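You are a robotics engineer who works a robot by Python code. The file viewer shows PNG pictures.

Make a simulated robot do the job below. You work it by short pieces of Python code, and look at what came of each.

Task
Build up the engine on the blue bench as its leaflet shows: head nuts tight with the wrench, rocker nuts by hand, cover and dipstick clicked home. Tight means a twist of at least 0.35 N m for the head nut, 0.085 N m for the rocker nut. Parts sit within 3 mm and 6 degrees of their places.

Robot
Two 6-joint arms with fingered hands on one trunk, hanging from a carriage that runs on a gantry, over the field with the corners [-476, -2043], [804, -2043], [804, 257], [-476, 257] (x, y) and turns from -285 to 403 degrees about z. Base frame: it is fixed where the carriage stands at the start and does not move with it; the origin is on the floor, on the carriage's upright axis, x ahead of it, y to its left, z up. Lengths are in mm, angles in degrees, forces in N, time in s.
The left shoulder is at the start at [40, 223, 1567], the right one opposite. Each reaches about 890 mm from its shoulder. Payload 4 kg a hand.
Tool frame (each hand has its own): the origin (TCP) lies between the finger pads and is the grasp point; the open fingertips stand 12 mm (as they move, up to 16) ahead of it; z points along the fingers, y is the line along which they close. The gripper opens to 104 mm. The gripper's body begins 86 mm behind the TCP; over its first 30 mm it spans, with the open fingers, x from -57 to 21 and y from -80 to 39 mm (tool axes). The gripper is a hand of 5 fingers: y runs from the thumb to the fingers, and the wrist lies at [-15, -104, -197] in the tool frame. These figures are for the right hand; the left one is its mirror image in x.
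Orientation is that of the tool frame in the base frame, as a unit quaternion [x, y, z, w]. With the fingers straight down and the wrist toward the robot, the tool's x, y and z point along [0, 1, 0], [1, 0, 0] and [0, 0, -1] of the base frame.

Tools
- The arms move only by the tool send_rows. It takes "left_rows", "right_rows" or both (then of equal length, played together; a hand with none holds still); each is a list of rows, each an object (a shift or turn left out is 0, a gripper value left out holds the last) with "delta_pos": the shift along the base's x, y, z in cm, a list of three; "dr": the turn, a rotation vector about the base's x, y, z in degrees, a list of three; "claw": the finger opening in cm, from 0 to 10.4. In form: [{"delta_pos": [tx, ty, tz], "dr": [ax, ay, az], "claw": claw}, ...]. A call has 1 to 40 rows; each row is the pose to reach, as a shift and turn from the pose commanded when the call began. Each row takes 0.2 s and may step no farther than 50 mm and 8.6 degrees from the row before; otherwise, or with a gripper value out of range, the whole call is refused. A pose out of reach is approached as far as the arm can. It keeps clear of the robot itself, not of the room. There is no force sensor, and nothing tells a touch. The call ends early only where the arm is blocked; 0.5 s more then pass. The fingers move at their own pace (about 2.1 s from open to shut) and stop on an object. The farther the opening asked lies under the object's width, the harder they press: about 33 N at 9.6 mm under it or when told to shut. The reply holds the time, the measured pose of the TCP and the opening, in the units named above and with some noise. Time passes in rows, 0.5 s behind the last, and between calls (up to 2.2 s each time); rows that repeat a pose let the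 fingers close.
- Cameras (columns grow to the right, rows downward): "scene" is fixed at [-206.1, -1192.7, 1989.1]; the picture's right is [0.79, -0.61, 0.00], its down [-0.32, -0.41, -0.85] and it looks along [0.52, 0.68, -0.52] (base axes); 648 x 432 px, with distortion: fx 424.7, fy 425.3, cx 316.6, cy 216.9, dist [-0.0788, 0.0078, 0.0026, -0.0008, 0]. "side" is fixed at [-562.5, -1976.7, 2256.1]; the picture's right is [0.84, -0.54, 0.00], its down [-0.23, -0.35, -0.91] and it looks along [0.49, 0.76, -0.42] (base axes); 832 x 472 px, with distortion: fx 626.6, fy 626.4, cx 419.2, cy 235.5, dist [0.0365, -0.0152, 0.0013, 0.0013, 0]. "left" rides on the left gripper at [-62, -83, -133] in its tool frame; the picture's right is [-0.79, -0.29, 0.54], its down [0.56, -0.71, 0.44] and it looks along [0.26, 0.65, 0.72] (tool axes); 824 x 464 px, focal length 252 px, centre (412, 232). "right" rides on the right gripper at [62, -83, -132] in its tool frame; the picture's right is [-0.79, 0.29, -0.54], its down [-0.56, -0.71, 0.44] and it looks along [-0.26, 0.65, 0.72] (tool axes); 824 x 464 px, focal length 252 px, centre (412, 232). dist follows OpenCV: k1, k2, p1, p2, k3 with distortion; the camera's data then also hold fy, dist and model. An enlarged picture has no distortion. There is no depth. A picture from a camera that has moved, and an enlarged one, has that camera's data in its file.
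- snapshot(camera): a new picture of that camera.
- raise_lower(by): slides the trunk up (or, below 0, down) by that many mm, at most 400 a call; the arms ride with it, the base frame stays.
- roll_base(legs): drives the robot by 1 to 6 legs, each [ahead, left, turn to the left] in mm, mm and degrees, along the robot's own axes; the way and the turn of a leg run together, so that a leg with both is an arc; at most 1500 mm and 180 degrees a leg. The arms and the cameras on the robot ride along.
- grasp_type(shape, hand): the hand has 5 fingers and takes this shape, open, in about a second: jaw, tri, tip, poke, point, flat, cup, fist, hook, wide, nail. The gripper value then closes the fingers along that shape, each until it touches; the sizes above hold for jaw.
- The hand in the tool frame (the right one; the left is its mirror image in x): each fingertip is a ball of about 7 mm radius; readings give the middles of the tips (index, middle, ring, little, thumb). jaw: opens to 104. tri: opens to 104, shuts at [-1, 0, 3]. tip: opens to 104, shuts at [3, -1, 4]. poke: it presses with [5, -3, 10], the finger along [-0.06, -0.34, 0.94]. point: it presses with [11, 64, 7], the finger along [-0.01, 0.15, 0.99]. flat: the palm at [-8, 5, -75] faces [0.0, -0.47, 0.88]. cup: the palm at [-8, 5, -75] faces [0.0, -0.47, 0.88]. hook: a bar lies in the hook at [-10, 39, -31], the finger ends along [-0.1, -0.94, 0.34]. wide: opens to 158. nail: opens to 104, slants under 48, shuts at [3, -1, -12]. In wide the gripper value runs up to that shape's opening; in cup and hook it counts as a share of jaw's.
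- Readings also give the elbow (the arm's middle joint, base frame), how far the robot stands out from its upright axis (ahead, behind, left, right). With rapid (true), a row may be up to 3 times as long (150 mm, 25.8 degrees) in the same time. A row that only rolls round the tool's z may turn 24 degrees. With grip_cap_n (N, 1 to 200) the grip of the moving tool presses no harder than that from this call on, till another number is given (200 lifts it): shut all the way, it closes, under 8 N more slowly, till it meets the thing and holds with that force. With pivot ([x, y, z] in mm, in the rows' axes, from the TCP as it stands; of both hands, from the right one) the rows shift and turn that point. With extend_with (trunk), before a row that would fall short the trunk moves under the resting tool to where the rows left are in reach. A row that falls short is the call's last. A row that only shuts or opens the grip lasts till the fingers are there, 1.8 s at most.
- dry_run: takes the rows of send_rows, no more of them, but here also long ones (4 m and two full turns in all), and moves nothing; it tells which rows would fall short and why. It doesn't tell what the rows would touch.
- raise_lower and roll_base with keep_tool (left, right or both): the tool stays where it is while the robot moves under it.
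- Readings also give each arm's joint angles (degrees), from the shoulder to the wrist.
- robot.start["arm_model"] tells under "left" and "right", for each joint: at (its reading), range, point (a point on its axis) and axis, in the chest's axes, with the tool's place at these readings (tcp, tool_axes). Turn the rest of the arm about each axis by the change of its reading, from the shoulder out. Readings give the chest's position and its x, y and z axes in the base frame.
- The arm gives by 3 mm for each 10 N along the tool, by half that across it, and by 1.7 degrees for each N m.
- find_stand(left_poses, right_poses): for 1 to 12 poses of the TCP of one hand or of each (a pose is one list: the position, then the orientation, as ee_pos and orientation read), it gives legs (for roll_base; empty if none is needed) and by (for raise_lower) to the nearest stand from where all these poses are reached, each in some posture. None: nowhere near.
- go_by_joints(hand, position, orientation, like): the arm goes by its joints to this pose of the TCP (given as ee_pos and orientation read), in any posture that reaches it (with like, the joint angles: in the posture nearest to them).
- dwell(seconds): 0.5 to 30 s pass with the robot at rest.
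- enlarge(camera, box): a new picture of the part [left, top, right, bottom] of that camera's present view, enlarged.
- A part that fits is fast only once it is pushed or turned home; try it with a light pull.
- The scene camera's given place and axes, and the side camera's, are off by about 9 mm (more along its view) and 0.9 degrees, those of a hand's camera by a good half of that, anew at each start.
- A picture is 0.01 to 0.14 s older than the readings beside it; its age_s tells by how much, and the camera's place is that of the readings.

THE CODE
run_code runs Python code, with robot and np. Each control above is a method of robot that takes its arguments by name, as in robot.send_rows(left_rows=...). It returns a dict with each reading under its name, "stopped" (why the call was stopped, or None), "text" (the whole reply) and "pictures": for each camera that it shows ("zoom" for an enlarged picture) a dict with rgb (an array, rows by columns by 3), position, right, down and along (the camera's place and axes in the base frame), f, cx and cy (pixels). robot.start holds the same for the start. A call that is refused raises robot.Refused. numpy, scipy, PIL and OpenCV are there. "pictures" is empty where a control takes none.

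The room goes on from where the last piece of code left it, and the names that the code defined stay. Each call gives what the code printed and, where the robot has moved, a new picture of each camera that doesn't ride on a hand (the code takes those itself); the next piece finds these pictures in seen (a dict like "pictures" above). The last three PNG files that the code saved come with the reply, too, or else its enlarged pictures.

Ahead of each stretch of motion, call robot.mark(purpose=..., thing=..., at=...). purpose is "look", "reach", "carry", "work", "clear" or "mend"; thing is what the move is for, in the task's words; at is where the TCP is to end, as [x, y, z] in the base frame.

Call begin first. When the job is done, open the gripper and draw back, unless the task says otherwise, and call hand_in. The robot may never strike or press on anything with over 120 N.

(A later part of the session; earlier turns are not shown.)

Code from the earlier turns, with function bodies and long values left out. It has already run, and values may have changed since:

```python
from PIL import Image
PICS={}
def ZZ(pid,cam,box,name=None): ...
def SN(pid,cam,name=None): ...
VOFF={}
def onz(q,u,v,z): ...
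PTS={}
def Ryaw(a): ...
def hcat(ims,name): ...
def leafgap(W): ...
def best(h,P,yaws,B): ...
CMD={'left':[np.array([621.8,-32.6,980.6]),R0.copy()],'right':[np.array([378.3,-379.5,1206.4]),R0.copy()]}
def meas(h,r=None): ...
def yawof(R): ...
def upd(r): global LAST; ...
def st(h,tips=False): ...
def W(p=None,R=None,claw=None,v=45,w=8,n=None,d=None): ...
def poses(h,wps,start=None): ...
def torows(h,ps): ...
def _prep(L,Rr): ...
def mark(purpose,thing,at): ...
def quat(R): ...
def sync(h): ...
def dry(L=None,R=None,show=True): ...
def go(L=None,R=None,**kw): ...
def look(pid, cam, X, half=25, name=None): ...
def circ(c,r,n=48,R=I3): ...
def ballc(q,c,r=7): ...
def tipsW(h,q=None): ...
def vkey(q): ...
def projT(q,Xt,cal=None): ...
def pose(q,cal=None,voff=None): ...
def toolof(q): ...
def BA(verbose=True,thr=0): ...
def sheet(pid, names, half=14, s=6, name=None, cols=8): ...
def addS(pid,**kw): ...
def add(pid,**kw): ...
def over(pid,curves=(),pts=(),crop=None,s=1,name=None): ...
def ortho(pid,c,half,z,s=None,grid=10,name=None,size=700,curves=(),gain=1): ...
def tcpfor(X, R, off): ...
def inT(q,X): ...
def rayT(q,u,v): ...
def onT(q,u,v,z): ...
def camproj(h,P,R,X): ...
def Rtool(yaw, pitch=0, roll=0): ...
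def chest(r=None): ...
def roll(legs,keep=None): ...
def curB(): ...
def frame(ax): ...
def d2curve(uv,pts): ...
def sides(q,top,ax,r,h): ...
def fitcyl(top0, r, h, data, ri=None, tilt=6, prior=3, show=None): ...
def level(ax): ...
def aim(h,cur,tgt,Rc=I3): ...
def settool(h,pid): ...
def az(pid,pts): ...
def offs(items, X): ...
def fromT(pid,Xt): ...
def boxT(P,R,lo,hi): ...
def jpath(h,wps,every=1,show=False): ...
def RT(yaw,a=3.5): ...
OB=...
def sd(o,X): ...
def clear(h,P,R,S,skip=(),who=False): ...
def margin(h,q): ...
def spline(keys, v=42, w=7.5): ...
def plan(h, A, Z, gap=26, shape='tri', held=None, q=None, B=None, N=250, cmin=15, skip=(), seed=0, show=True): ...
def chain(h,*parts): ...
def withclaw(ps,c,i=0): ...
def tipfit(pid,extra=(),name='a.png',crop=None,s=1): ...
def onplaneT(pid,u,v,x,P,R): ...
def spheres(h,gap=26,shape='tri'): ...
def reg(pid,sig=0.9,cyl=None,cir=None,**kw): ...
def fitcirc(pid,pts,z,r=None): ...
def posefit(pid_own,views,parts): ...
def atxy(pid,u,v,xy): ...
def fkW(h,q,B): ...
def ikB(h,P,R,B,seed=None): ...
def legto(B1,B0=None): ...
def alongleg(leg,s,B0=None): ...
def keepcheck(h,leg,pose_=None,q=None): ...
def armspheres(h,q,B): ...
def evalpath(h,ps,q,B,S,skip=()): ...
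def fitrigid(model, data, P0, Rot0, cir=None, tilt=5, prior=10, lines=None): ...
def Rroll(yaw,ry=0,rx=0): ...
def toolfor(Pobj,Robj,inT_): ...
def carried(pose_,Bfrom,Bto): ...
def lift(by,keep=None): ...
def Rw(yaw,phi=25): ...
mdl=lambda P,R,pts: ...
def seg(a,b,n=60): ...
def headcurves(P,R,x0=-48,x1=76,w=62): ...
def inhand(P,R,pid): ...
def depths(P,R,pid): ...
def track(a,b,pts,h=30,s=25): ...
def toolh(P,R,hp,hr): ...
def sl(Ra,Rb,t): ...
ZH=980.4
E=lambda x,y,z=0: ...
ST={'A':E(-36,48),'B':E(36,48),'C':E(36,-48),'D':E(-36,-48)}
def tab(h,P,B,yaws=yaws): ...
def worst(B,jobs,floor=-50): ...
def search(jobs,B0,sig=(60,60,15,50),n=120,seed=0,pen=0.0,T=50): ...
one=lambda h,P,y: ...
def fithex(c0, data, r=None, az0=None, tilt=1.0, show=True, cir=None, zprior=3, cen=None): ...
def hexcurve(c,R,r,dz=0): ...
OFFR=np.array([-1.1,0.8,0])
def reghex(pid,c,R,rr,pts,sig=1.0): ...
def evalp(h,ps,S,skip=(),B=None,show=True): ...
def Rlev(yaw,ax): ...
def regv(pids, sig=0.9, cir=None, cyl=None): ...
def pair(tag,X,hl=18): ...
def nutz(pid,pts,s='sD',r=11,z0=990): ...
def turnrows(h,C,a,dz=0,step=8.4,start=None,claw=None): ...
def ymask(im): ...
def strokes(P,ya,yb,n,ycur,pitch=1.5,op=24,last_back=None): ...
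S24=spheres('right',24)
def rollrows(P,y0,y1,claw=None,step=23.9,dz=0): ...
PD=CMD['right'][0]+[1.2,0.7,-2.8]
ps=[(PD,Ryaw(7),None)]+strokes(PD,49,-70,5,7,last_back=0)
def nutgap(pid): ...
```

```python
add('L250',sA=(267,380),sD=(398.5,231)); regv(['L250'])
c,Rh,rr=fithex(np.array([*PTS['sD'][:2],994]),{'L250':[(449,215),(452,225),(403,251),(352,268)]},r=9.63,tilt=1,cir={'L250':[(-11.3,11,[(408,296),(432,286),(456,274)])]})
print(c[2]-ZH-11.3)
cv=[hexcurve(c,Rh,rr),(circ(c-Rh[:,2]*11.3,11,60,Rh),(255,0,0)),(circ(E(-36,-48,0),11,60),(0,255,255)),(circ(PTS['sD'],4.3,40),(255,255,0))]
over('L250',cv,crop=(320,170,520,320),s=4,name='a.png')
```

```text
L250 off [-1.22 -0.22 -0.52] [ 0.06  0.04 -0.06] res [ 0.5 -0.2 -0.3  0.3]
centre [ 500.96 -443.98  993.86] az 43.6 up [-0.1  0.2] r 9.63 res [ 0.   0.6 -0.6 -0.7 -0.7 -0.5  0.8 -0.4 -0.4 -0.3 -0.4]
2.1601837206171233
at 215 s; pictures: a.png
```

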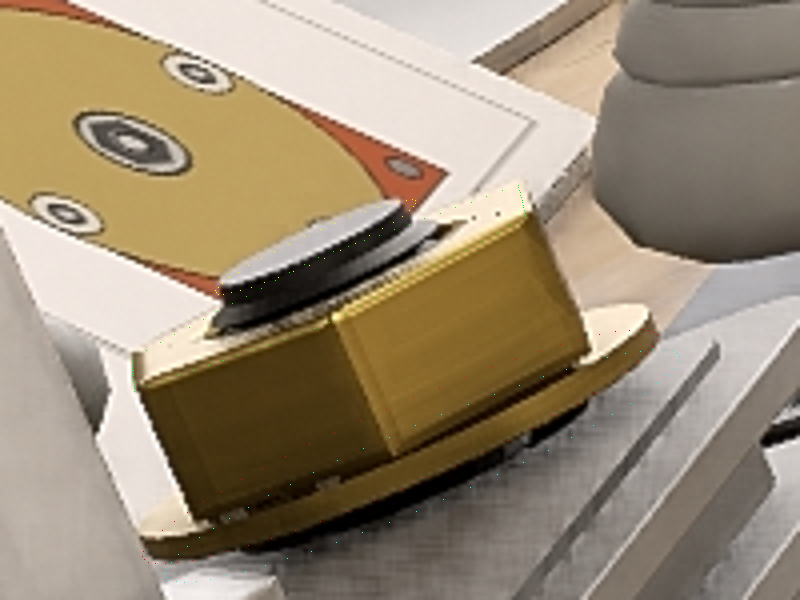

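```python
PD=CMD['right'][0]+[-0.5,-0.4,-1.2]
ps=[(PD,Ryaw(6),None)]+strokes(PD,44,-75,4,6,last_back=0)
go(None,ps,cap=12); st('right',True)
pair('251',PTS['sD']); nutgap('L251')
Image.fromarray(PICS['L251']['rgb']).crop((320,170,520,320)).resize((800,600),Image.BICUBIC).save('c.png')
```

```text
right t 233.9 pos [ 500.9 -447.   994.2] yaw -0.2 err [-0.94 -1.49  0.74] [-0.16 -0.32 -0.16] gap 22.1 q [-33, 34, 0, 103, 2, -38, 47]
right t 233.9 pos [ 500.9 -447.   994.2] yaw -0.2 err [-0.94 -1.49  0.74] [-0.16 -0.32 -0.16] gap 22.1 q [-33, 34, 0, 103, 2, -38, 47]
   tips [[7.2, 19.4, 3.9], [-9.4, 18.4, 4.3], [-26.2, -6.8, -56.1], [-42.2, -9.4, -62.4], [0.2, -19.6, 2.3]]
L251 [310, 308, 305, 302, 297, 295, 291, 287, 283] [(-5, 6, 0.96), (0, 3, 0.93)]
at 234 s; pictures: scene, side, a.png, b.png, c.png
```

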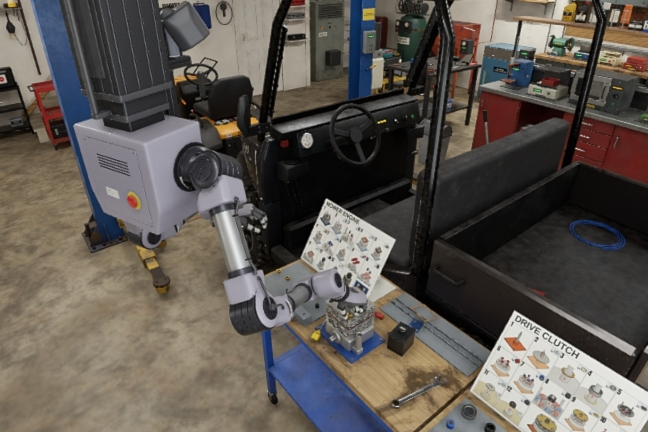

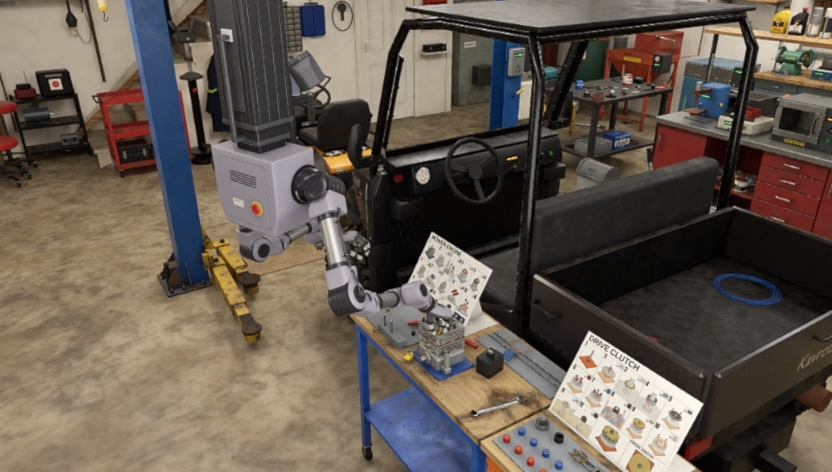

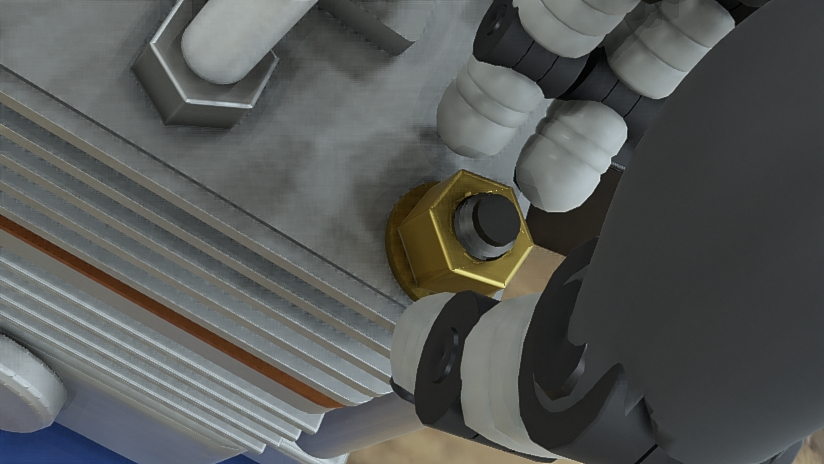

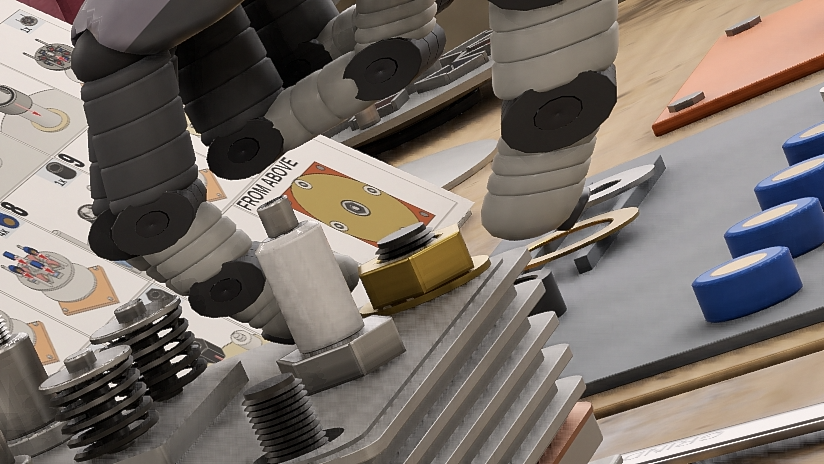

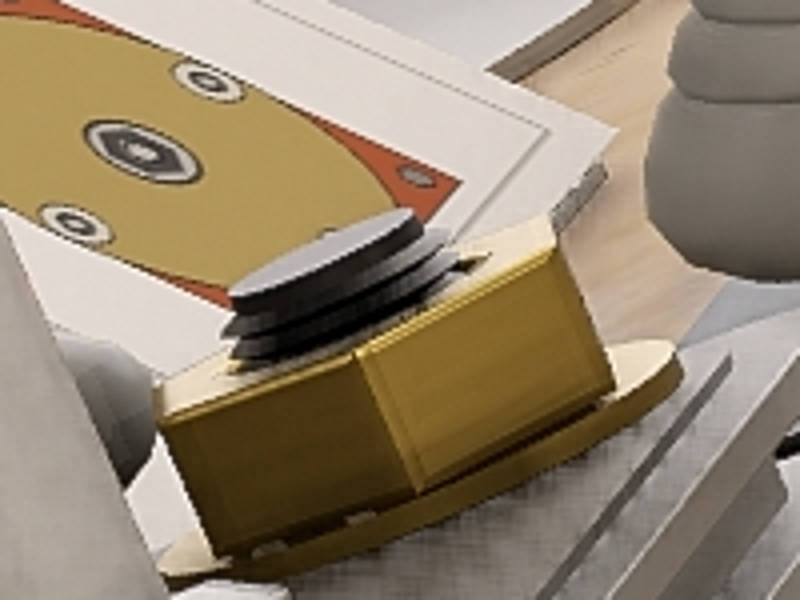

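```python
PD=CMD['right'][0]+[0.3,0.6,-0.3]
def watch(h,ps_list,tag,box=None,cap=None):
    ims=[]
    for i,ps in enumerate(ps_list):
        go(**({'R':ps} if h=='right' else {'L':ps}),cap=cap); q=ZZ('%s%s_%d'%(h[0].upper(),tag,i),h,box or ([375,245,450,300] if h=='right' else [374,245,449,300])); ims.append(Image.fromarray(q['rgb']).resize((549,309)))
    return ims
ims=watch('right',[[(PD,Ryaw(6),None)]+rollrows(PD,6,44)+[(PD,Ryaw(44),0),(PD,Ryaw(44),0)],rollrows(PD,44,-15),rollrows(PD,-15,-75)],'252',cap=14)
hcat(ims,'a.png')
```

```text
right t 236.1 pos [ 500.5 -446.1  996.1] yaw 44.2 err [-1.64 -1.19  2.94] [ 0.53 -0.22  0.2 ] gap 7.4 q [-33, 50, 0, 101, 63, -29, -26]
right t 237.3 pos [ 502.5 -443.8  999. ] yaw -14.6 err [0.36 1.11 5.84] [ 0.24 -0.69  0.37] gap 4.7 q [-30, 29, 0, 103, -8, -47, 61]
right t 238.5 pos [ 506.8 -445.   999.4] yaw -74.6 err [ 4.66 -0.09  6.24] [-0.11 -0.94  0.4 ] gap 4.8 q [-12, 15, 0, 94, -22, -87, 101]
at 238 s; pictures: scene, side, a.png
```

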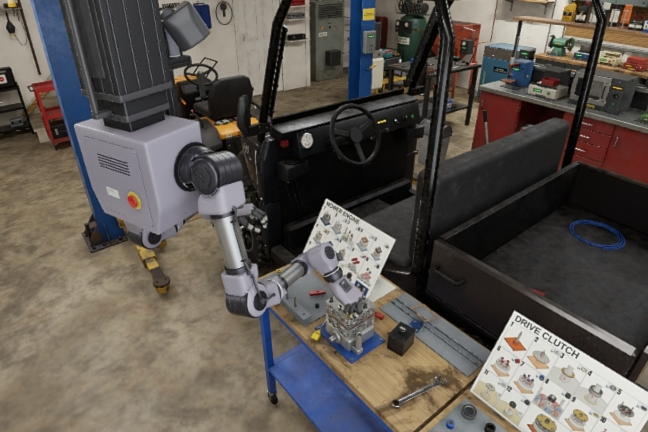

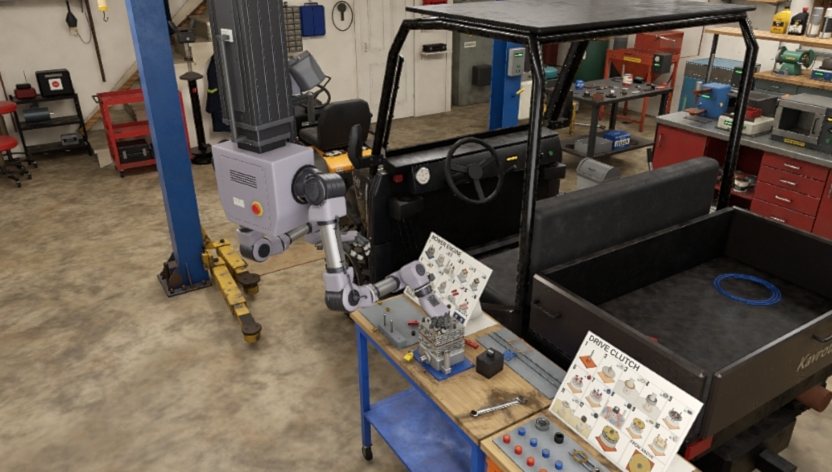

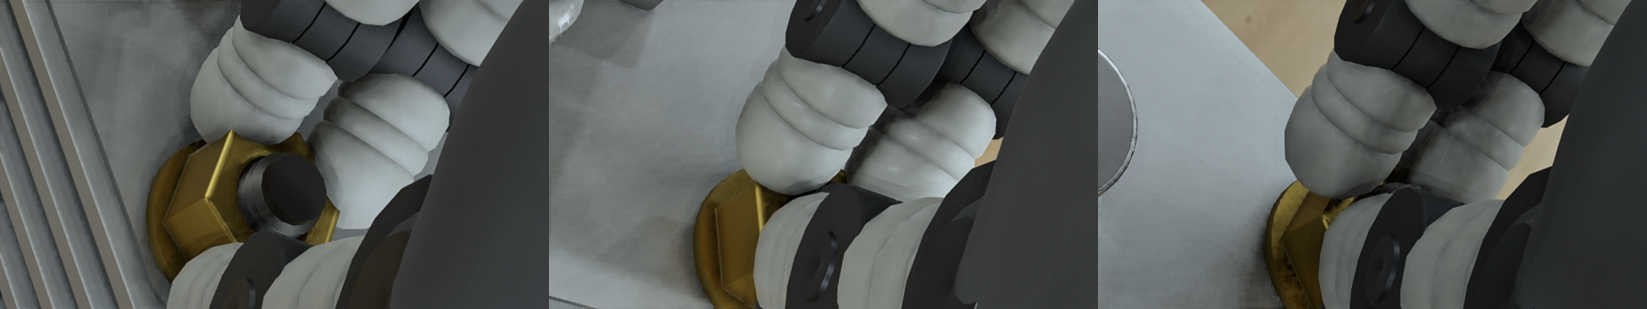

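```python
mark('clear','head nut',(ST['D']+[0,0,45]).tolist())
P0=CMD['right'][0].copy()
ps=[(P0+[0,0,4],Ryaw(-75),24)]+[(P0+[0,0,14+6*i],Ryaw(-75+8.4*i),26) for i in range(0,2)]
Pu=P0+[0,0,32]
ps+=[(Pu,Ryaw(-58),None)]+rollrows(Pu,-58,10)
go(None,ps,cap=12); st('right',True)
ZZ('R253','right',[330,250,450,340],'a.png'); look('L253','left',PTS['sD'],18); nutgap('L253')
Image.fromarray(PICS['L253']['rgb']).crop((320,170,520,320)).resize((800,600),Image.BICUBIC).save('c.png')
```

```text
right t 240.3 pos [ 500.8 -444.8 1026.3] yaw 10.4 err [-1.34  0.11  1.14] [-0.21 -0.42  0.39] gap 22.9 q [-38, 43, 0, 109, 9, -35, 42]
right t 240.3 pos [ 500.8 -444.8 1026.3] yaw 10.4 err [-1.34  0.11  1.14] [-0.21 -0.42  0.39] gap 22.9 q [-38, 43, 0, 109, 9, -35, 42]
   tips [[7.9, 20.2, 4.1], [-10.1, 19.5, 4.3], [-25.6, -6.9, -55.7], [-41.7, -9.7, -61.6], [0.4, -21.5, 3.0]]
L253 [310, 307, 304, 301, 298, 293, 291, 287, 281] [(-4, 5, 0.94), (-1, 3, 0.94)]
at 240 s; pictures: scene, side, a.png, c.png
```

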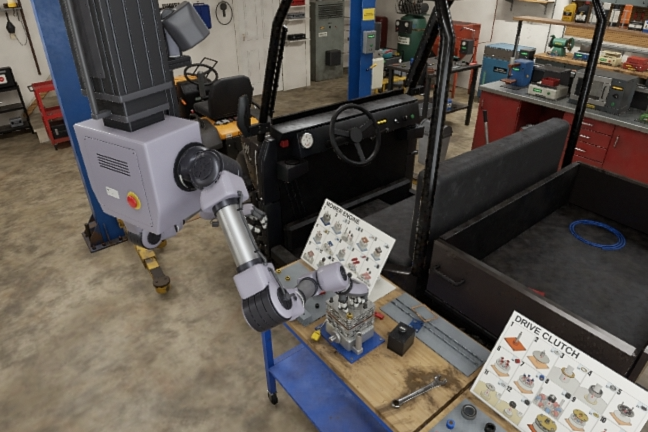

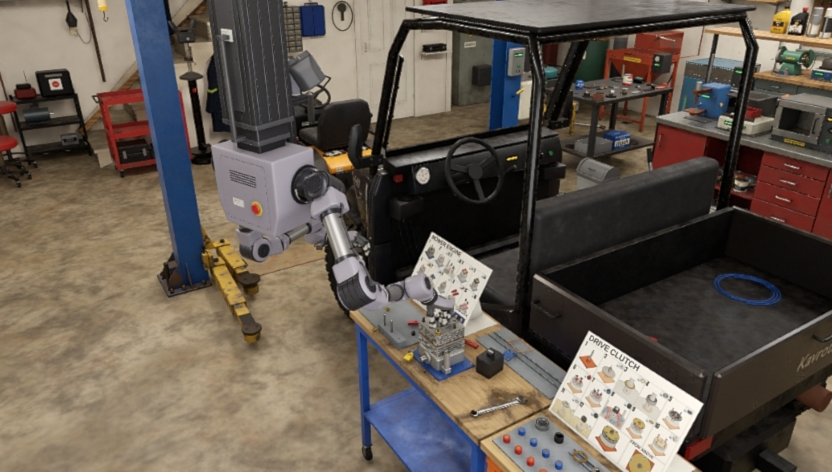

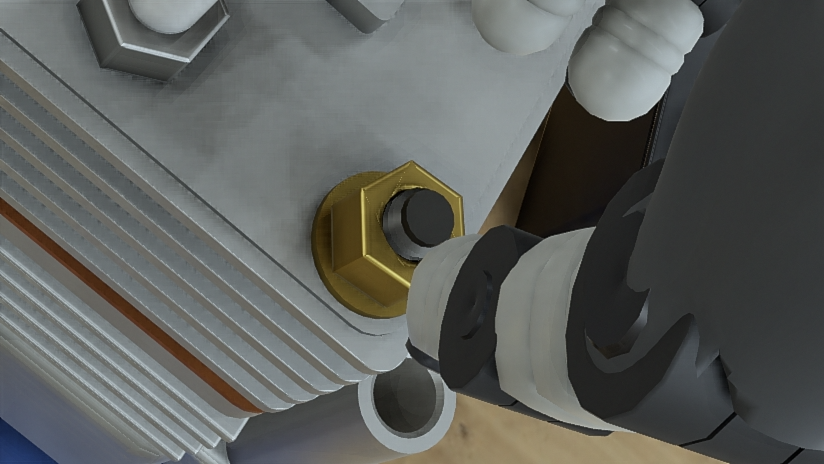

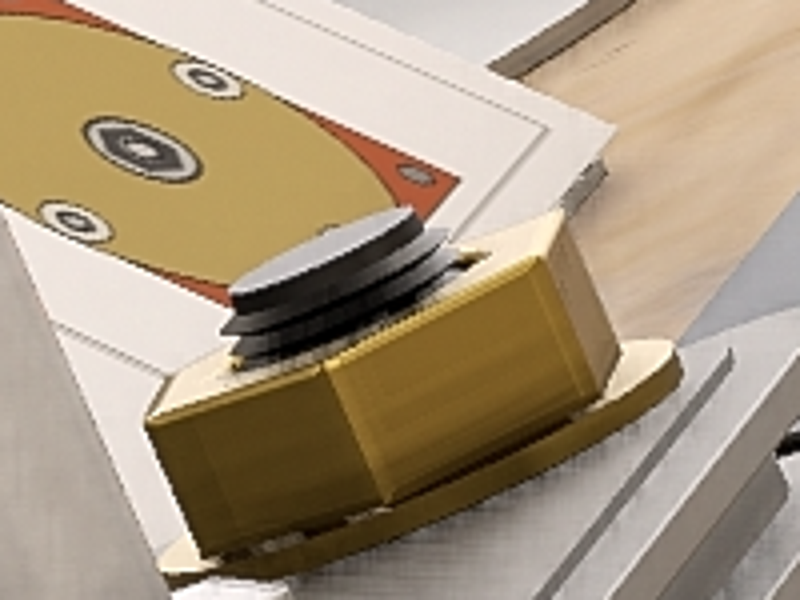

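```python
OB['nD']=('c',tuple(E(-36,-48,0)),tuple(E(-36,-48,5)),10.5)
look('L254','left',PTS['N4'],20,'a.png')
print(PTS['N4'])
N4=PTS['N4'].copy(); Rn=RT(97); Pn=N4+[0,0,1]-Rn@OFFR
sync('right'); P0=CMD['right'][0].copy(); R0r=CMD['right'][1].copy()
keys=[(P0,R0r),(np.array([470,-400,1042.]),RT(28)),(np.array([452,-300,1025.]),RT(58)),(np.array([440,-170,965.]),RT(88)),(Pn+[0,0,75],Rn),(Pn+[0,0,45],Rn),(Pn+[0,0,20],Rn)]
ps=spline(keys); evalp('right',ps,spheres('right',28))
for z in(17.3,15,13.5):
    S=spheres('right',21); S[:,3]-=1.5
    print(z,[(y,)+clear('right',ST['C']+[0,0,z],Ryaw(y),S,skip=('sC','engine'),who=True) for y in(-60,-50,-45,-40,-30,15,25,30,35,40,50)])
```

```text
[429.59 -96.77 832.12]
[ 485. -427. 1036.] 18 m 18 step 5 (np.float64(5.4), 'plug') [-41.  45.   0. 112.  10. -31.  38.]
[ 473. -408. 1041.] 25 m 18 step 8 (np.float64(7.6), 'plug') [-43.  45.   0. 115.  14. -29.  30.]
[ 466. -387. 1041.] 33 m 19 step 14 (np.float64(14.2), 'plug') [-42.  44.   0. 117.  22. -30.  16.]
[ 461. -363. 1039.] 40 m 21 step 15 (np.float64(35.1), 'plug') [-39.  41.   0. 119.  32. -33.   0.]
[ 457. -338. 1034.] 48 m 21 step 14 (np.float64(38.4), 'sA') [-36.  38.   0. 119.  39. -39. -14.]
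[ 453. -311. 1028.] 55 m 21 step 12 (np.float64(50.2), 'engine') [-31.  33.   0. 119.  45. -46. -26.]
[ 450. -282. 1020.] 63 m 23 step 11 (np.float64(57.6), 'engine') [-27.  28.   0. 117.  48. -54. -37.]
[ 447. -250. 1007.] 70 m 26 step 10 (np.float64(73.3), 'engine') [-22.  21.   0. 114.  48. -62. -47.]
[ 445. -217.  991.] 78 m 27 step 10 (np.float64(85.1), 'P2') [-17.  14.   0. 110.  47. -69. -57.]
[ 441. -183.  973.] 85 m 21 step 9 (np.float64(65.4), 'P2') [-12.   8.   0. 104.  44. -74. -67.]
[ 437. -148.  953.] 90 m 15 step 7 (np.float64(48.0), 'P1') [ -8.   2.   0.  98.  40. -76. -74.]
[ 431. -112.  932.] 94 m 9 step 7 (np.float64(37.5), 'P1') [ -5.  -4.   0.  90.  36. -76. -79.]
[429. -98. 895.] 97 m 8 step 11 (np.float64(24.3), 'P1') [ -1.  -5.   0.  80.  36. -72. -86.]
[429. -98. 853.] 97 m 9 step 13 (np.float64(7.9), 'P1') [  3.  -4.   0.  67.  39. -65. -92.]
min margin 8.2 max step 15 min clear 5.4
17.3 [(-60, np.float64(-3.6), 'pd2'), (-50, np.float64(1.3), 'pd2'), (-45, np.float64(1.7), 'v2'), (-40, np.float64(1.7), 'v2'), (-30, np.float64(3.4), 'v2'), (15, np.float64(3.4), 'block'), (25, np.float64(1.9), 'block'), (30, np.float64(1.4), 'block'), (35, np.float64(1.1), 'block'), (40, np.float64(0.9), 'block'), (50, np.float64(0.8), 'block')]
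15 [(-60, np.float64(-3.6), 'pd2'), (-50, np.float64(1.2), 'block'), (-45, np.float64(0.9), 'v2'), (-40, np.float64(1.0), 'v2'), (-30, np.float64(2.6), 'v2'), (15, np.float64(1.8), 'block'), (25, np.float64(-0.0), 'block'), (30, np.float64(-0.6), 'block'), (35, np.float64(-1.1), 'block'), (40, np.float64(-1.3), 'block'), (50, np.float64(-1.5), 'block')]
13.5 [(-60, np.float64(-3.6), 'pd2'), (-50, np.float64(0.3), 'block'), (-45, np.float64(0.5), 'v2'), (-40, np.float64(0.6), 'v2'), (-30, np.float64(2.3), 'v2'), (15, np.float64(1.0), 'block'), (25, np.float64(-1.1), 'block'), (30, np.float64(-1.8), 'block'), (35, np.float64(-2.4), 'block'), (40, np.float64(-2.8), 'block'), (50, np.float64(-3.0), 'block')]
at 240 s; pictures: a.png
```

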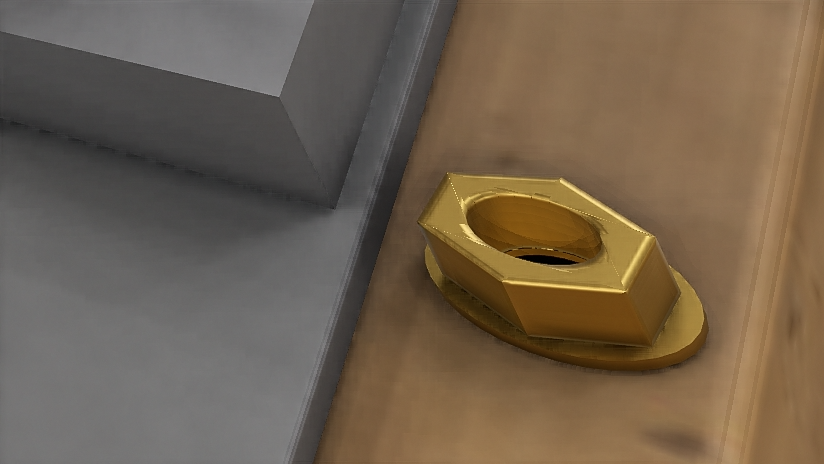

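```python
Rn=RT(99); Pn=N4+[-0.5,0,0]-Rn@OFFR
keys=[(P0,R0r),(np.array([468,-410,1046.]),RT(26)),(np.array([452,-300,1025.]),RT(58)),(np.array([440,-170,965.]),RT(88)),(Pn+[0,0,75],Rn),(Pn+[0,0,45],Rn),(Pn+[0,0,22],Rn)]
ps=withclaw(spline(keys),28); evalp('right',ps,spheres('right',28),show=False)
mark('reach','head nut',Pn.tolist())
go(None,ps,cap=12); st('right',True)
ZZ('R255','right',[320,225,470,335],'a.png'); look('L255','left',N4+[0,0,12],30,'b.png'); SN('R256','right','c.png')
```

```text
min margin 8.3 max step 17 min clear 8.3
right t 243.6 pos [428.9 -97.1 853.2] yaw 98.7 err [ 0.77  0.63 -0.87] [-0.09  0.53 -0.27] gap 25.7 q [4, -4, 0, 66, 40, -66, -93]
right t 243.6 pos [428.9 -97.1 853.2] yaw 98.7 err [ 0.77  0.63 -0.87] [-0.09  0.53 -0.27] gap 25.7 q [4, -4, 0, 66, 40, -66, -93]
   tips [[7.3, 21.1, 4.7], [-10.2, 21.2, 4.2], [-25.6, -6.9, -55.7], [-41.7, -9.7, -61.6], [0.5, -22.1, 2.2]]
at 244 s; pictures: scene, side, a.png, b.png, c.png
```

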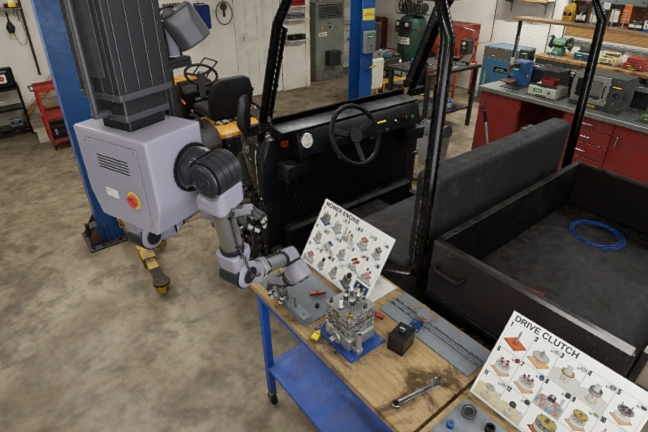

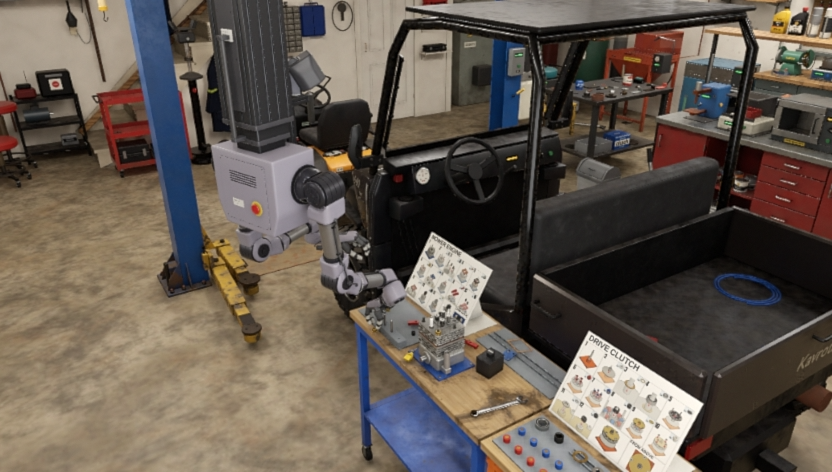

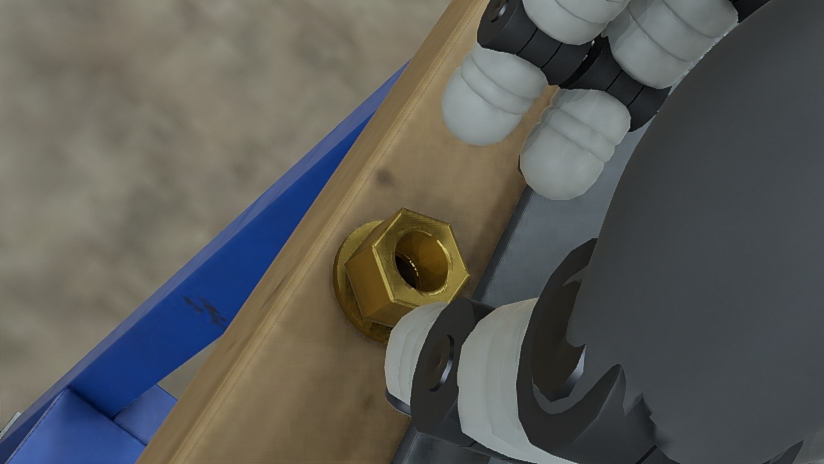

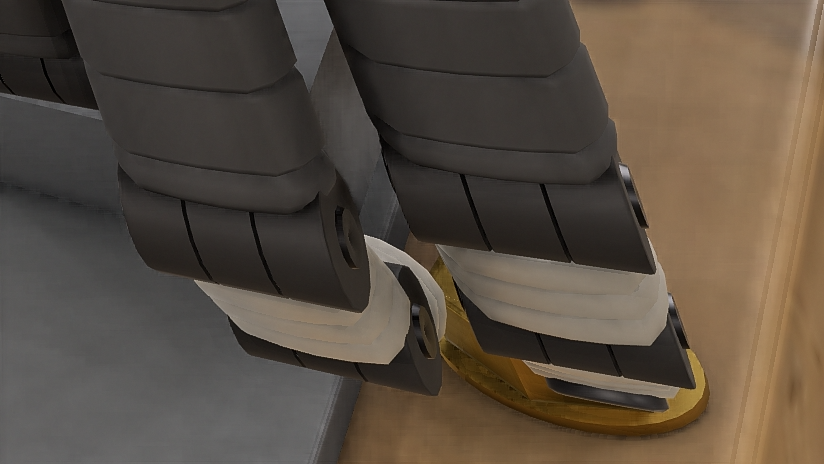

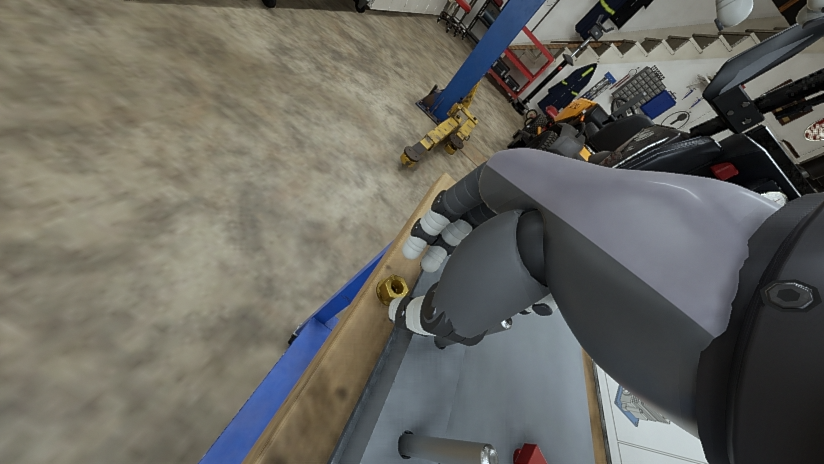

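```python
q=PICS['L254']; pose(q); VOFF[q['vk']]=np.array([-1.6,-0.1,-0.8,0,0,0])
cN,RN,rN=fithex(N4,{'R255':[(403,208),(449,223),(469,275),(393,302),(374,250)],'L254':[(449,172),(561,178),(655,236),(627,292),(504,281),(418,222)]},r=9.63,tilt=.5)
print('mat edge',onz('R255',490,268,824.5),onz('R255',410,440,824.5))
p,R=toolof('R255'); print(p,R.T@(cN-p))
settool('right','R255')
Pn=cN+[-0.5,0,0.3]-Rn@OFFR; print(Pn)
go(None,[W(Pn+[0,0,6],n=1),W(Pn-[0,0,1],n=1)]); st('right',True)
ZZ('R257','right',[320,225,470,335],'a.png')
```

```text
centre [429.42 -95.72 832.17] az 23.5 up [-0.2 -0. ] r 9.63 res [-1.2  0.1 -0.5  0.4 -0.2 -0.2 -0.4 -1.6 -1.3 -3.4 -0.6  0.5 -0.   0.  -0.7  0.1 -0.9 -1.2  0.  -0.1  1.  -0.1]
mat edge [444.09 -82.11 824.5 ] [ 444.65 -118.83  824.5 ]
[429.77 -98.12 855.35] [-0.25  1.01 23.29]
[427.96 -96.68 832.42]
right t 244.4 pos [429.7 -96.9 832. ] yaw 98.5 err [ 1.74 -0.22  0.58] [-0.44  0.51 -0.49] gap 27.5 q [7, -4, 0, 58, 41, -62, -96]
right t 244.4 pos [429.7 -96.9 832. ] yaw 98.5 err [ 1.74 -0.22  0.58] [-0.44  0.51 -0.49] gap 27.5 q [7, -4, 0, 58, 41, -62, -96]
   tips [[7.3, 21.1, 4.7], [-10.2, 21.2, 4.2], [-25.6, -6.9, -55.7], [-41.7, -9.7, -61.6], [2.5, -21.2, 3.1]]
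at 244 s; pictures: scene, side, a.png
```

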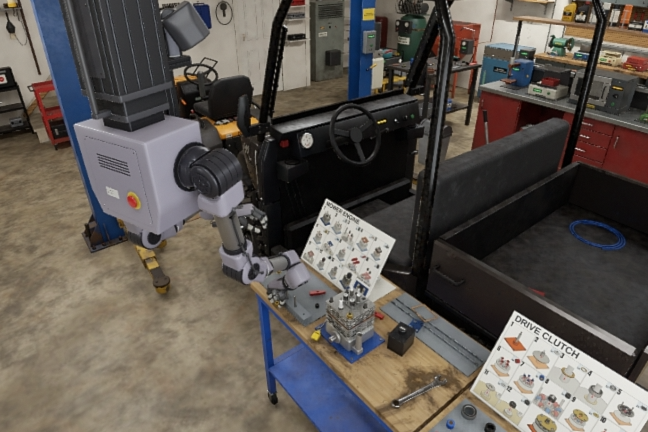

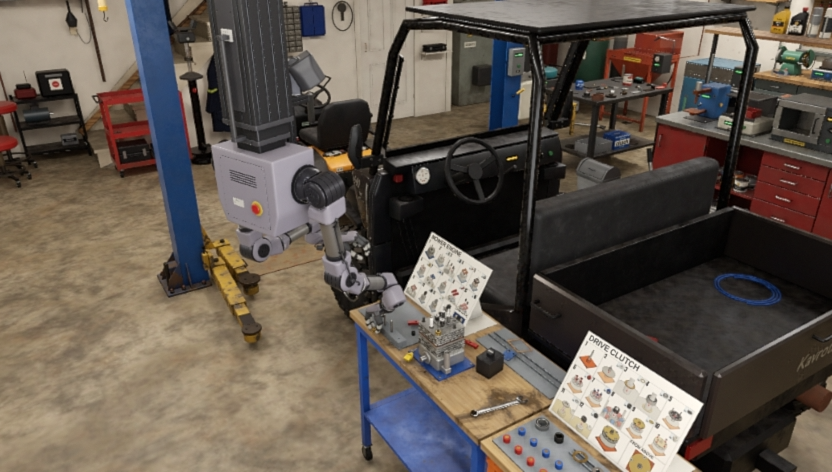

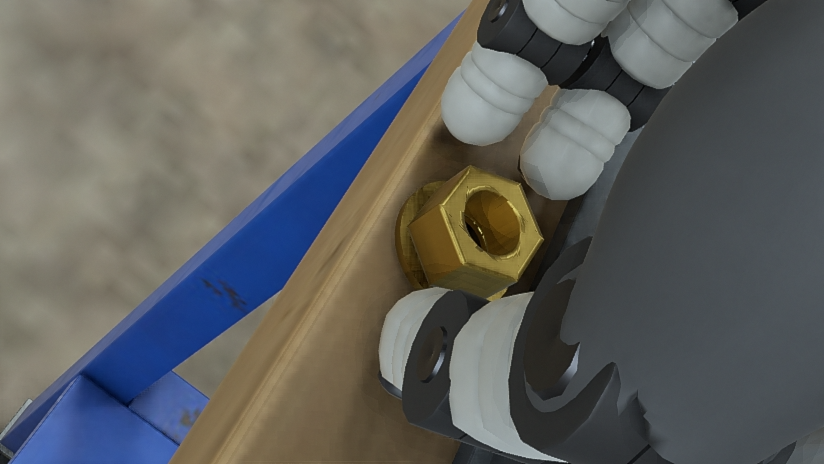

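```python
go(None,[W(claw=0,n=1),W(n=1)],cap=12); st('right',True)
mark('carry','head nut',(ST['C']+[0,0,18]).tolist())
go(None,[W(d=[-0.5,0,8],n=1),W(d=[-0.5,0,22],n=1),W(d=[0,0,35],n=1)]); st('right',True)
ZZ('R258','right',[320,225,470,335],'a.png'); look('L258','left',meas('right')[0],25,'b.png')
```

```text
right t 245.9 pos [428.6 -99.8 833.2] yaw 98.7 err [ 0.64 -3.12  1.78] [-0.66  0.37 -0.27] gap 9.4 q [7, -4, 0, 58, 41, -62, -96]
right t 245.9 pos [428.6 -99.8 833.2] yaw 98.7 err [ 0.64 -3.12  1.78] [-0.66  0.37 -0.27] gap 9.4 q [7, -4, 0, 58, 41, -62, -96]
   tips [[6.1, 6.4, 3.4], [-9.4, 9.0, 3.1], [-25.6, -7.1, -58.8], [-41.4, -10.3, -65.1], [2.3, -16.1, 2.3]]
right t 247.0 pos [425.3 -97.6 896. ] yaw 98.5 err [-1.66 -0.92 -0.42] [-0.1   0.54 -0.49] gap 7.7 q [-1, -5, 0, 80, 36, -73, -87]
right t 247.0 pos [425.3 -97.6 896. ] yaw 98.5 err [-1.66 -0.92 -0.42] [-0.1   0.54 -0.49] gap 7.7 q [-1, -5, 0, 80, 36, -73, -87]
   tips [[6.5, 6.6, 4.0], [-9.4, 9.0, 3.1], [-27.3, -4.1, -65.9], [-43.3, -6.7, -69.5], [0.6, -14.9, 3.0]]
at 247 s; pictures: scene, side, a.png, b.png
```

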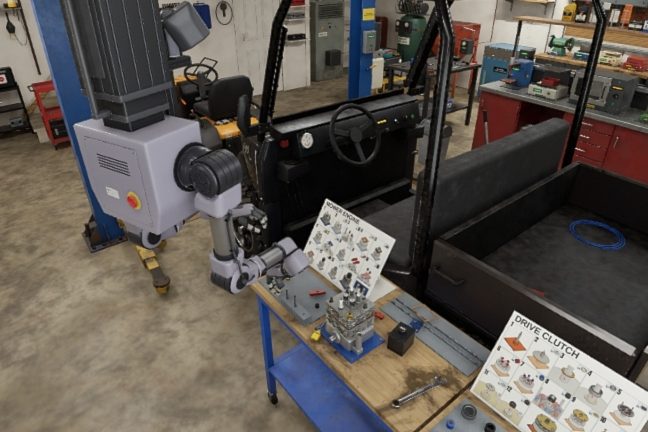

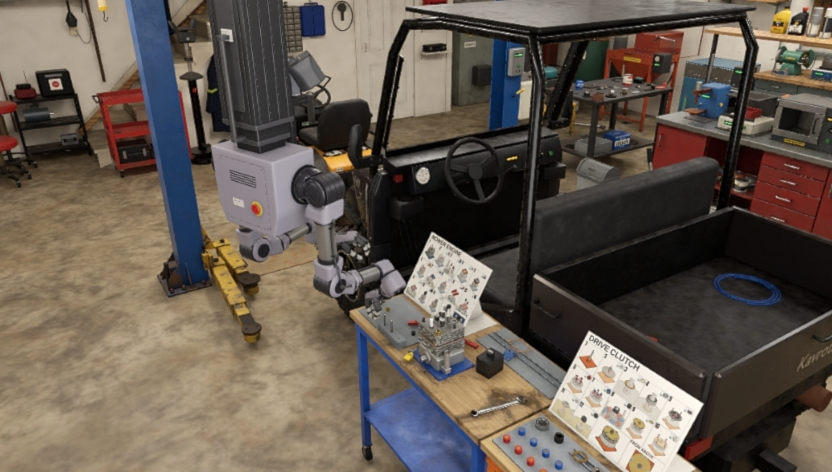

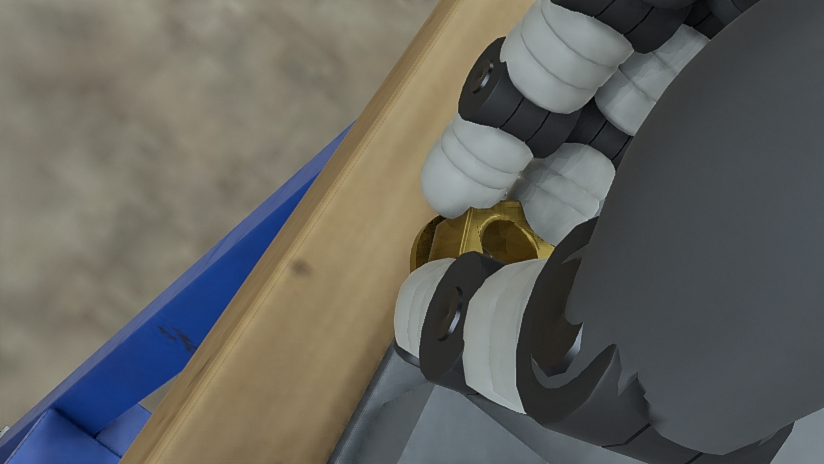

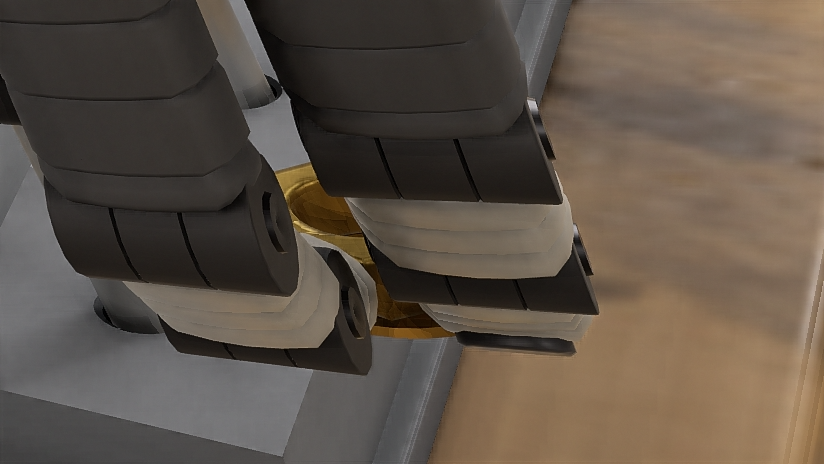

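```python
q=PICS['L258']; pose(q); VOFF[q['vk']]=np.array([-1.6,-0.1,-0.8,0,0,0])
p,R=toolof('R258')
c,Rh,rr=fithex(p+R@[-3,-2,0],{'R258':[(520,201)]},r=9.63,az0=25,tilt=6,cir={'R258':[(-11.3,11,[(438,217),(420,235),(410,262)]),(0,5.4,[(481,237),(490,222),(510,222),(530,240)])],'L258':[(-11.3,11,[(400,340),(440,337)]),(0,5.4,[(290,200),(305,183),(330,233)])]})
print('in tool',R.T@(c-p),'axis in tool',R.T@Rh[:,2])
hcat([over('R258',[hexcurve(c,Rh,rr),(circ(c-Rh[:,2]*11.3,11,60,Rh),(255,0,0)),(circ(c,5.4,40,Rh),(0,255,255))],crop=(360,150,600,330),s=3),over('L258',[hexcurve(c,Rh,rr),(circ(c-Rh[:,2]*11.3,11,60,Rh),(255,0,0)),(circ(c,5.4,40,Rh),(0,255,255))],crop=(220,120,580,390),s=2)],'a.png')
nT=R.T@(c-p); nA=R.T@Rh[:,2]
Rd=Rlev(40,nA); Pd=np.array([*PTS['sC'][:2],996.3+11.5+10])-Rd@nT
sync('right'); P0=CMD['right'][0].copy(); R0r=CMD['right'][1].copy()
keys=[(P0,R0r),(P0+[4,-12,40],RT(95)),(np.array([460,-220,1015.]),RT(76)),(np.array([505,-340,1066.]),RT(58)),(np.array([548,-430,1066.]),RT(45)),(Pd+[-3,-2,26],Rd),(Pd,Rd)]
ps=spline(keys); evalp('right',ps,np.vstack([spheres('right',10),[[-3,-2,6,11]]]))
```

```text
centre [430.75 -99.19 895.78] az 42.2 up [-1.5  0.2] r 9.63 res [-0.3  0.5  0.3 -0.6  0.8 -0.4  0.6 -0.3 -0.7  1.9  0.2  0.   1.9 -0.4]
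in tool [-4.5  -2.38  0.91] axis in tool [ 0.03  0.07 -1.  ]
[ 429. -109.  934.] 95 m 9 step 11 (np.float64(34.2), 'P1') [ -4.  -4.   0.  91.  36. -77. -80.]
[ 436. -134.  964.] 89 m 12 step 9 (np.float64(56.5), 'P1') [ -8.  -1.   0. 100.  38. -78. -72.]
[ 445. -167.  986.] 84 m 18 step 8 (np.float64(72.7), 'P2') [-11.   5.   0. 106.  41. -76. -64.]
[ 454. -201. 1005.] 79 m 25 step 8 (np.float64(93.7), 'P2') [-14.  12.   0. 111.  45. -73. -57.]
[ 465. -235. 1024.] 74 m 26 step 8 (np.float64(88.8), 'engine') [-17.  20.   0. 114.  49. -67. -49.]
[ 477. -269. 1043.] 69 m 23 step 9 (np.float64(72.4), 'engine') [-20.  29.   0. 117.  52. -61. -40.]
[ 490. -303. 1059.] 63 m 22 step 10 (np.float64(60.3), 'sA') [-24.  39.   0. 118.  55. -53. -32.]
[ 505. -340. 1066.] 58 m 16 step 10 (np.float64(49.6), 'plug') [-28.  49.   0. 117.  58. -43. -25.]
[ 520. -377. 1066.] 53 m 11 step 9 (np.float64(28.9), 'rs1') [-32.  56.   0. 114.  61. -34. -20.]
[ 536. -414. 1066.] 48 m 7 step 7 (np.float64(15.9), 'rs2') [-34.  62.   0. 110.  64. -27. -16.]
[ 562. -440. 1056.] 42 m 8 step 7 (np.float64(4.9), 'rs2') [-29.  60.   0. 103.  68. -28. -18.]
[ 572. -441. 1019.] 40 m 14 step 9 (np.float64(0.0), 'pd2') [-21.  50.   0.  95.  69. -34. -27.]
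min margin 6.8 max step 11 min clear 0.0
at 247 s; pictures: a.png
```

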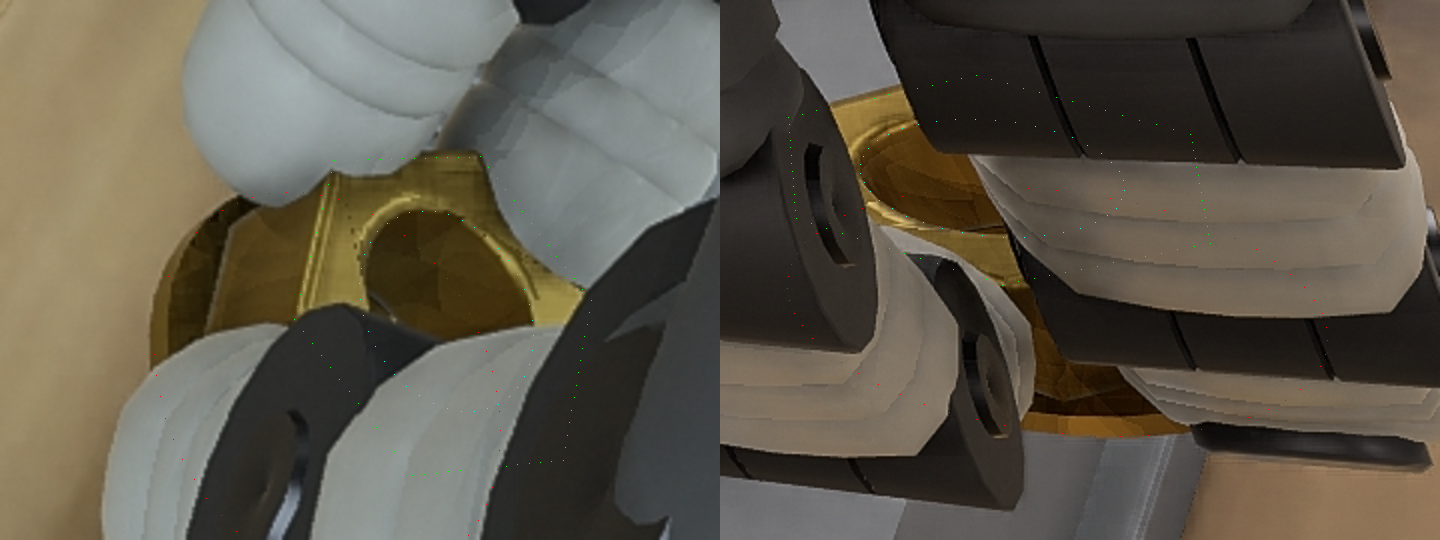

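```python
S10=np.vstack([spheres('right',9),[[-4.5,-2.4,6,10]]])
for y in(0,10,20,30,40):
    Rd=Rlev(y,nA); print(y,[clear('right',np.array([*PTS['sC'][:2],z])-Rd@nT,Rd,S10,skip=('sC','engine'),who=True) for z in(1018,1007,998)])
Rd=Rlev(20,nA); Pd=np.array([*PTS['sC'][:2],996.3+11.5+10])-Rd@nT
keys=[(P0,R0r),(P0+[4,-12,40],RT(95)),(np.array([460,-220,1015.]),RT(74)),(np.array([492,-340,1058.]),RT(52)),(np.array([518,-440,1054.]),RT(33)),(Pd+[-14,-14,20],RT(23)),(Pd,Rd)]
ps=spline(keys); evalp('right',ps,S10)
```

```text
0 [(np.float64(11.9), 'pd2'), (np.float64(11.9), 'pd2'), (np.float64(4.0), 'block')]
10 [(np.float64(9.1), 'pd2'), (np.float64(9.0), 'pd2'), (np.float64(2.8), 'block')]
20 [(np.float64(5.8), 'pd2'), (np.float64(5.7), 'pd2'), (np.float64(2.2), 'block')]
30 [(np.float64(2.7), 'pd2'), (np.float64(2.6), 'pd2'), (np.float64(2.0), 'block')]
40 [(np.float64(0.1), 'pd2'), (np.float64(-0.0), 'pd2'), (np.float64(-0.0), 'pd2')]
[ 429. -108.  934.] 95 m 9 step 11 (np.float64(33.7), 'P1') [ -4.  -4.   0.  91.  36. -77. -80.]
[ 436. -133.  964.] 89 m 12 step 9 (np.float64(55.8), 'P1') [ -8.  -1.   0. 100.  37. -77. -72.]
[ 445. -164.  986.] 83 m 17 step 8 (np.float64(72.8), 'P2') [-11.   4.   0. 106.  40. -76. -64.]
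[ 454. -198. 1004.] 78 m 24 step 8 (np.float64(92.8), 'P2') [-14.  11.   0. 111.  44. -72. -56.]
[ 463. -232. 1021.] 72 m 25 step 9 (np.float64(91.1), 'engine') [-17.  19.   0. 115.  47. -67. -47.]
[ 473. -266. 1038.] 65 m 23 step 10 (np.float64(72.0), 'engine') [-21.  27.   0. 117.  49. -60. -38.]
[ 482. -302. 1052.] 59 m 21 step 10 (np.float64(57.0), 'sA') [-26.  36.   0. 119.  50. -51. -27.]
[ 492. -340. 1058.] 52 m 18 step 11 (np.float64(46.6), 'sA') [-31.  45.   0. 118.  49. -41. -16.]
[ 500. -378. 1058.] 46 m 13 step 11 (np.float64(18.6), 'plug') [-36.  52.   0. 116.  46. -31.  -5.]
[ 507. -417. 1056.] 39 m 9 step 14 (np.float64(19.7), 'plug') [-42.  58.   0. 113.  39. -22.   9.]
[ 521. -442. 1053.] 32 m 9 step 12 (np.float64(26.6), 'rs2') [-42.  58.   0. 109.  32. -20.  20.]
[ 552. -454. 1043.] 25 m 13 step 9 (np.float64(12.8), 'rs2') [-33.  53.   0. 104.  34. -26.  18.]
[ 574. -441. 1019.] 20 m 19 step 9 (np.float64(5.8), 'pd2') [-24.  43.   0.  98.  35. -31.  12.]
min margin 8.9 max step 14 min clear 5.8
at 247 s; pictures: none, as the robot has not moved
```

```python
ps=ps[:-1]+[(Pd+[-4,-7,9],Rd,None),(Pd,Rd,None)]
go(None,ps); st('right',True)
ZZ('R259','right',[320,225,470,335],'a.png'); SN('R260','right','b.png')
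hcat([look('S259','scene',PTS['sC']+[0,0,8],30)['rgb'],look('L259','left',PTS['sC']+[0,0,8],30)['rgb']],'c.png')
```

```text
right t 250.3 pos [ 571.4 -439.7 1017.8] yaw 20.1 err [-2.31  1.6  -1.22] [-0.42 -0.09  0.12] gap 7.0 q [-24, 43, 0, 99, 34, -32, 12]
right t 250.3 pos [ 571.4 -439.7 1017.8] yaw 20.1 err [-2.31  1.6  -1.22] [-0.42 -0.09  0.12] gap 7.0 q [-24, 43, 0, 99, 34, -32, 12]
   tips [[6.5, 6.6, 4.0], [-9.4, 9.0, 3.1], [-27.3, -4.1, -65.9], [-43.5, -7.6, -70.2], [0.6, -14.9, 3.0]]
at 250 s; pictures: scene, side, a.png, b.png, c.png
```

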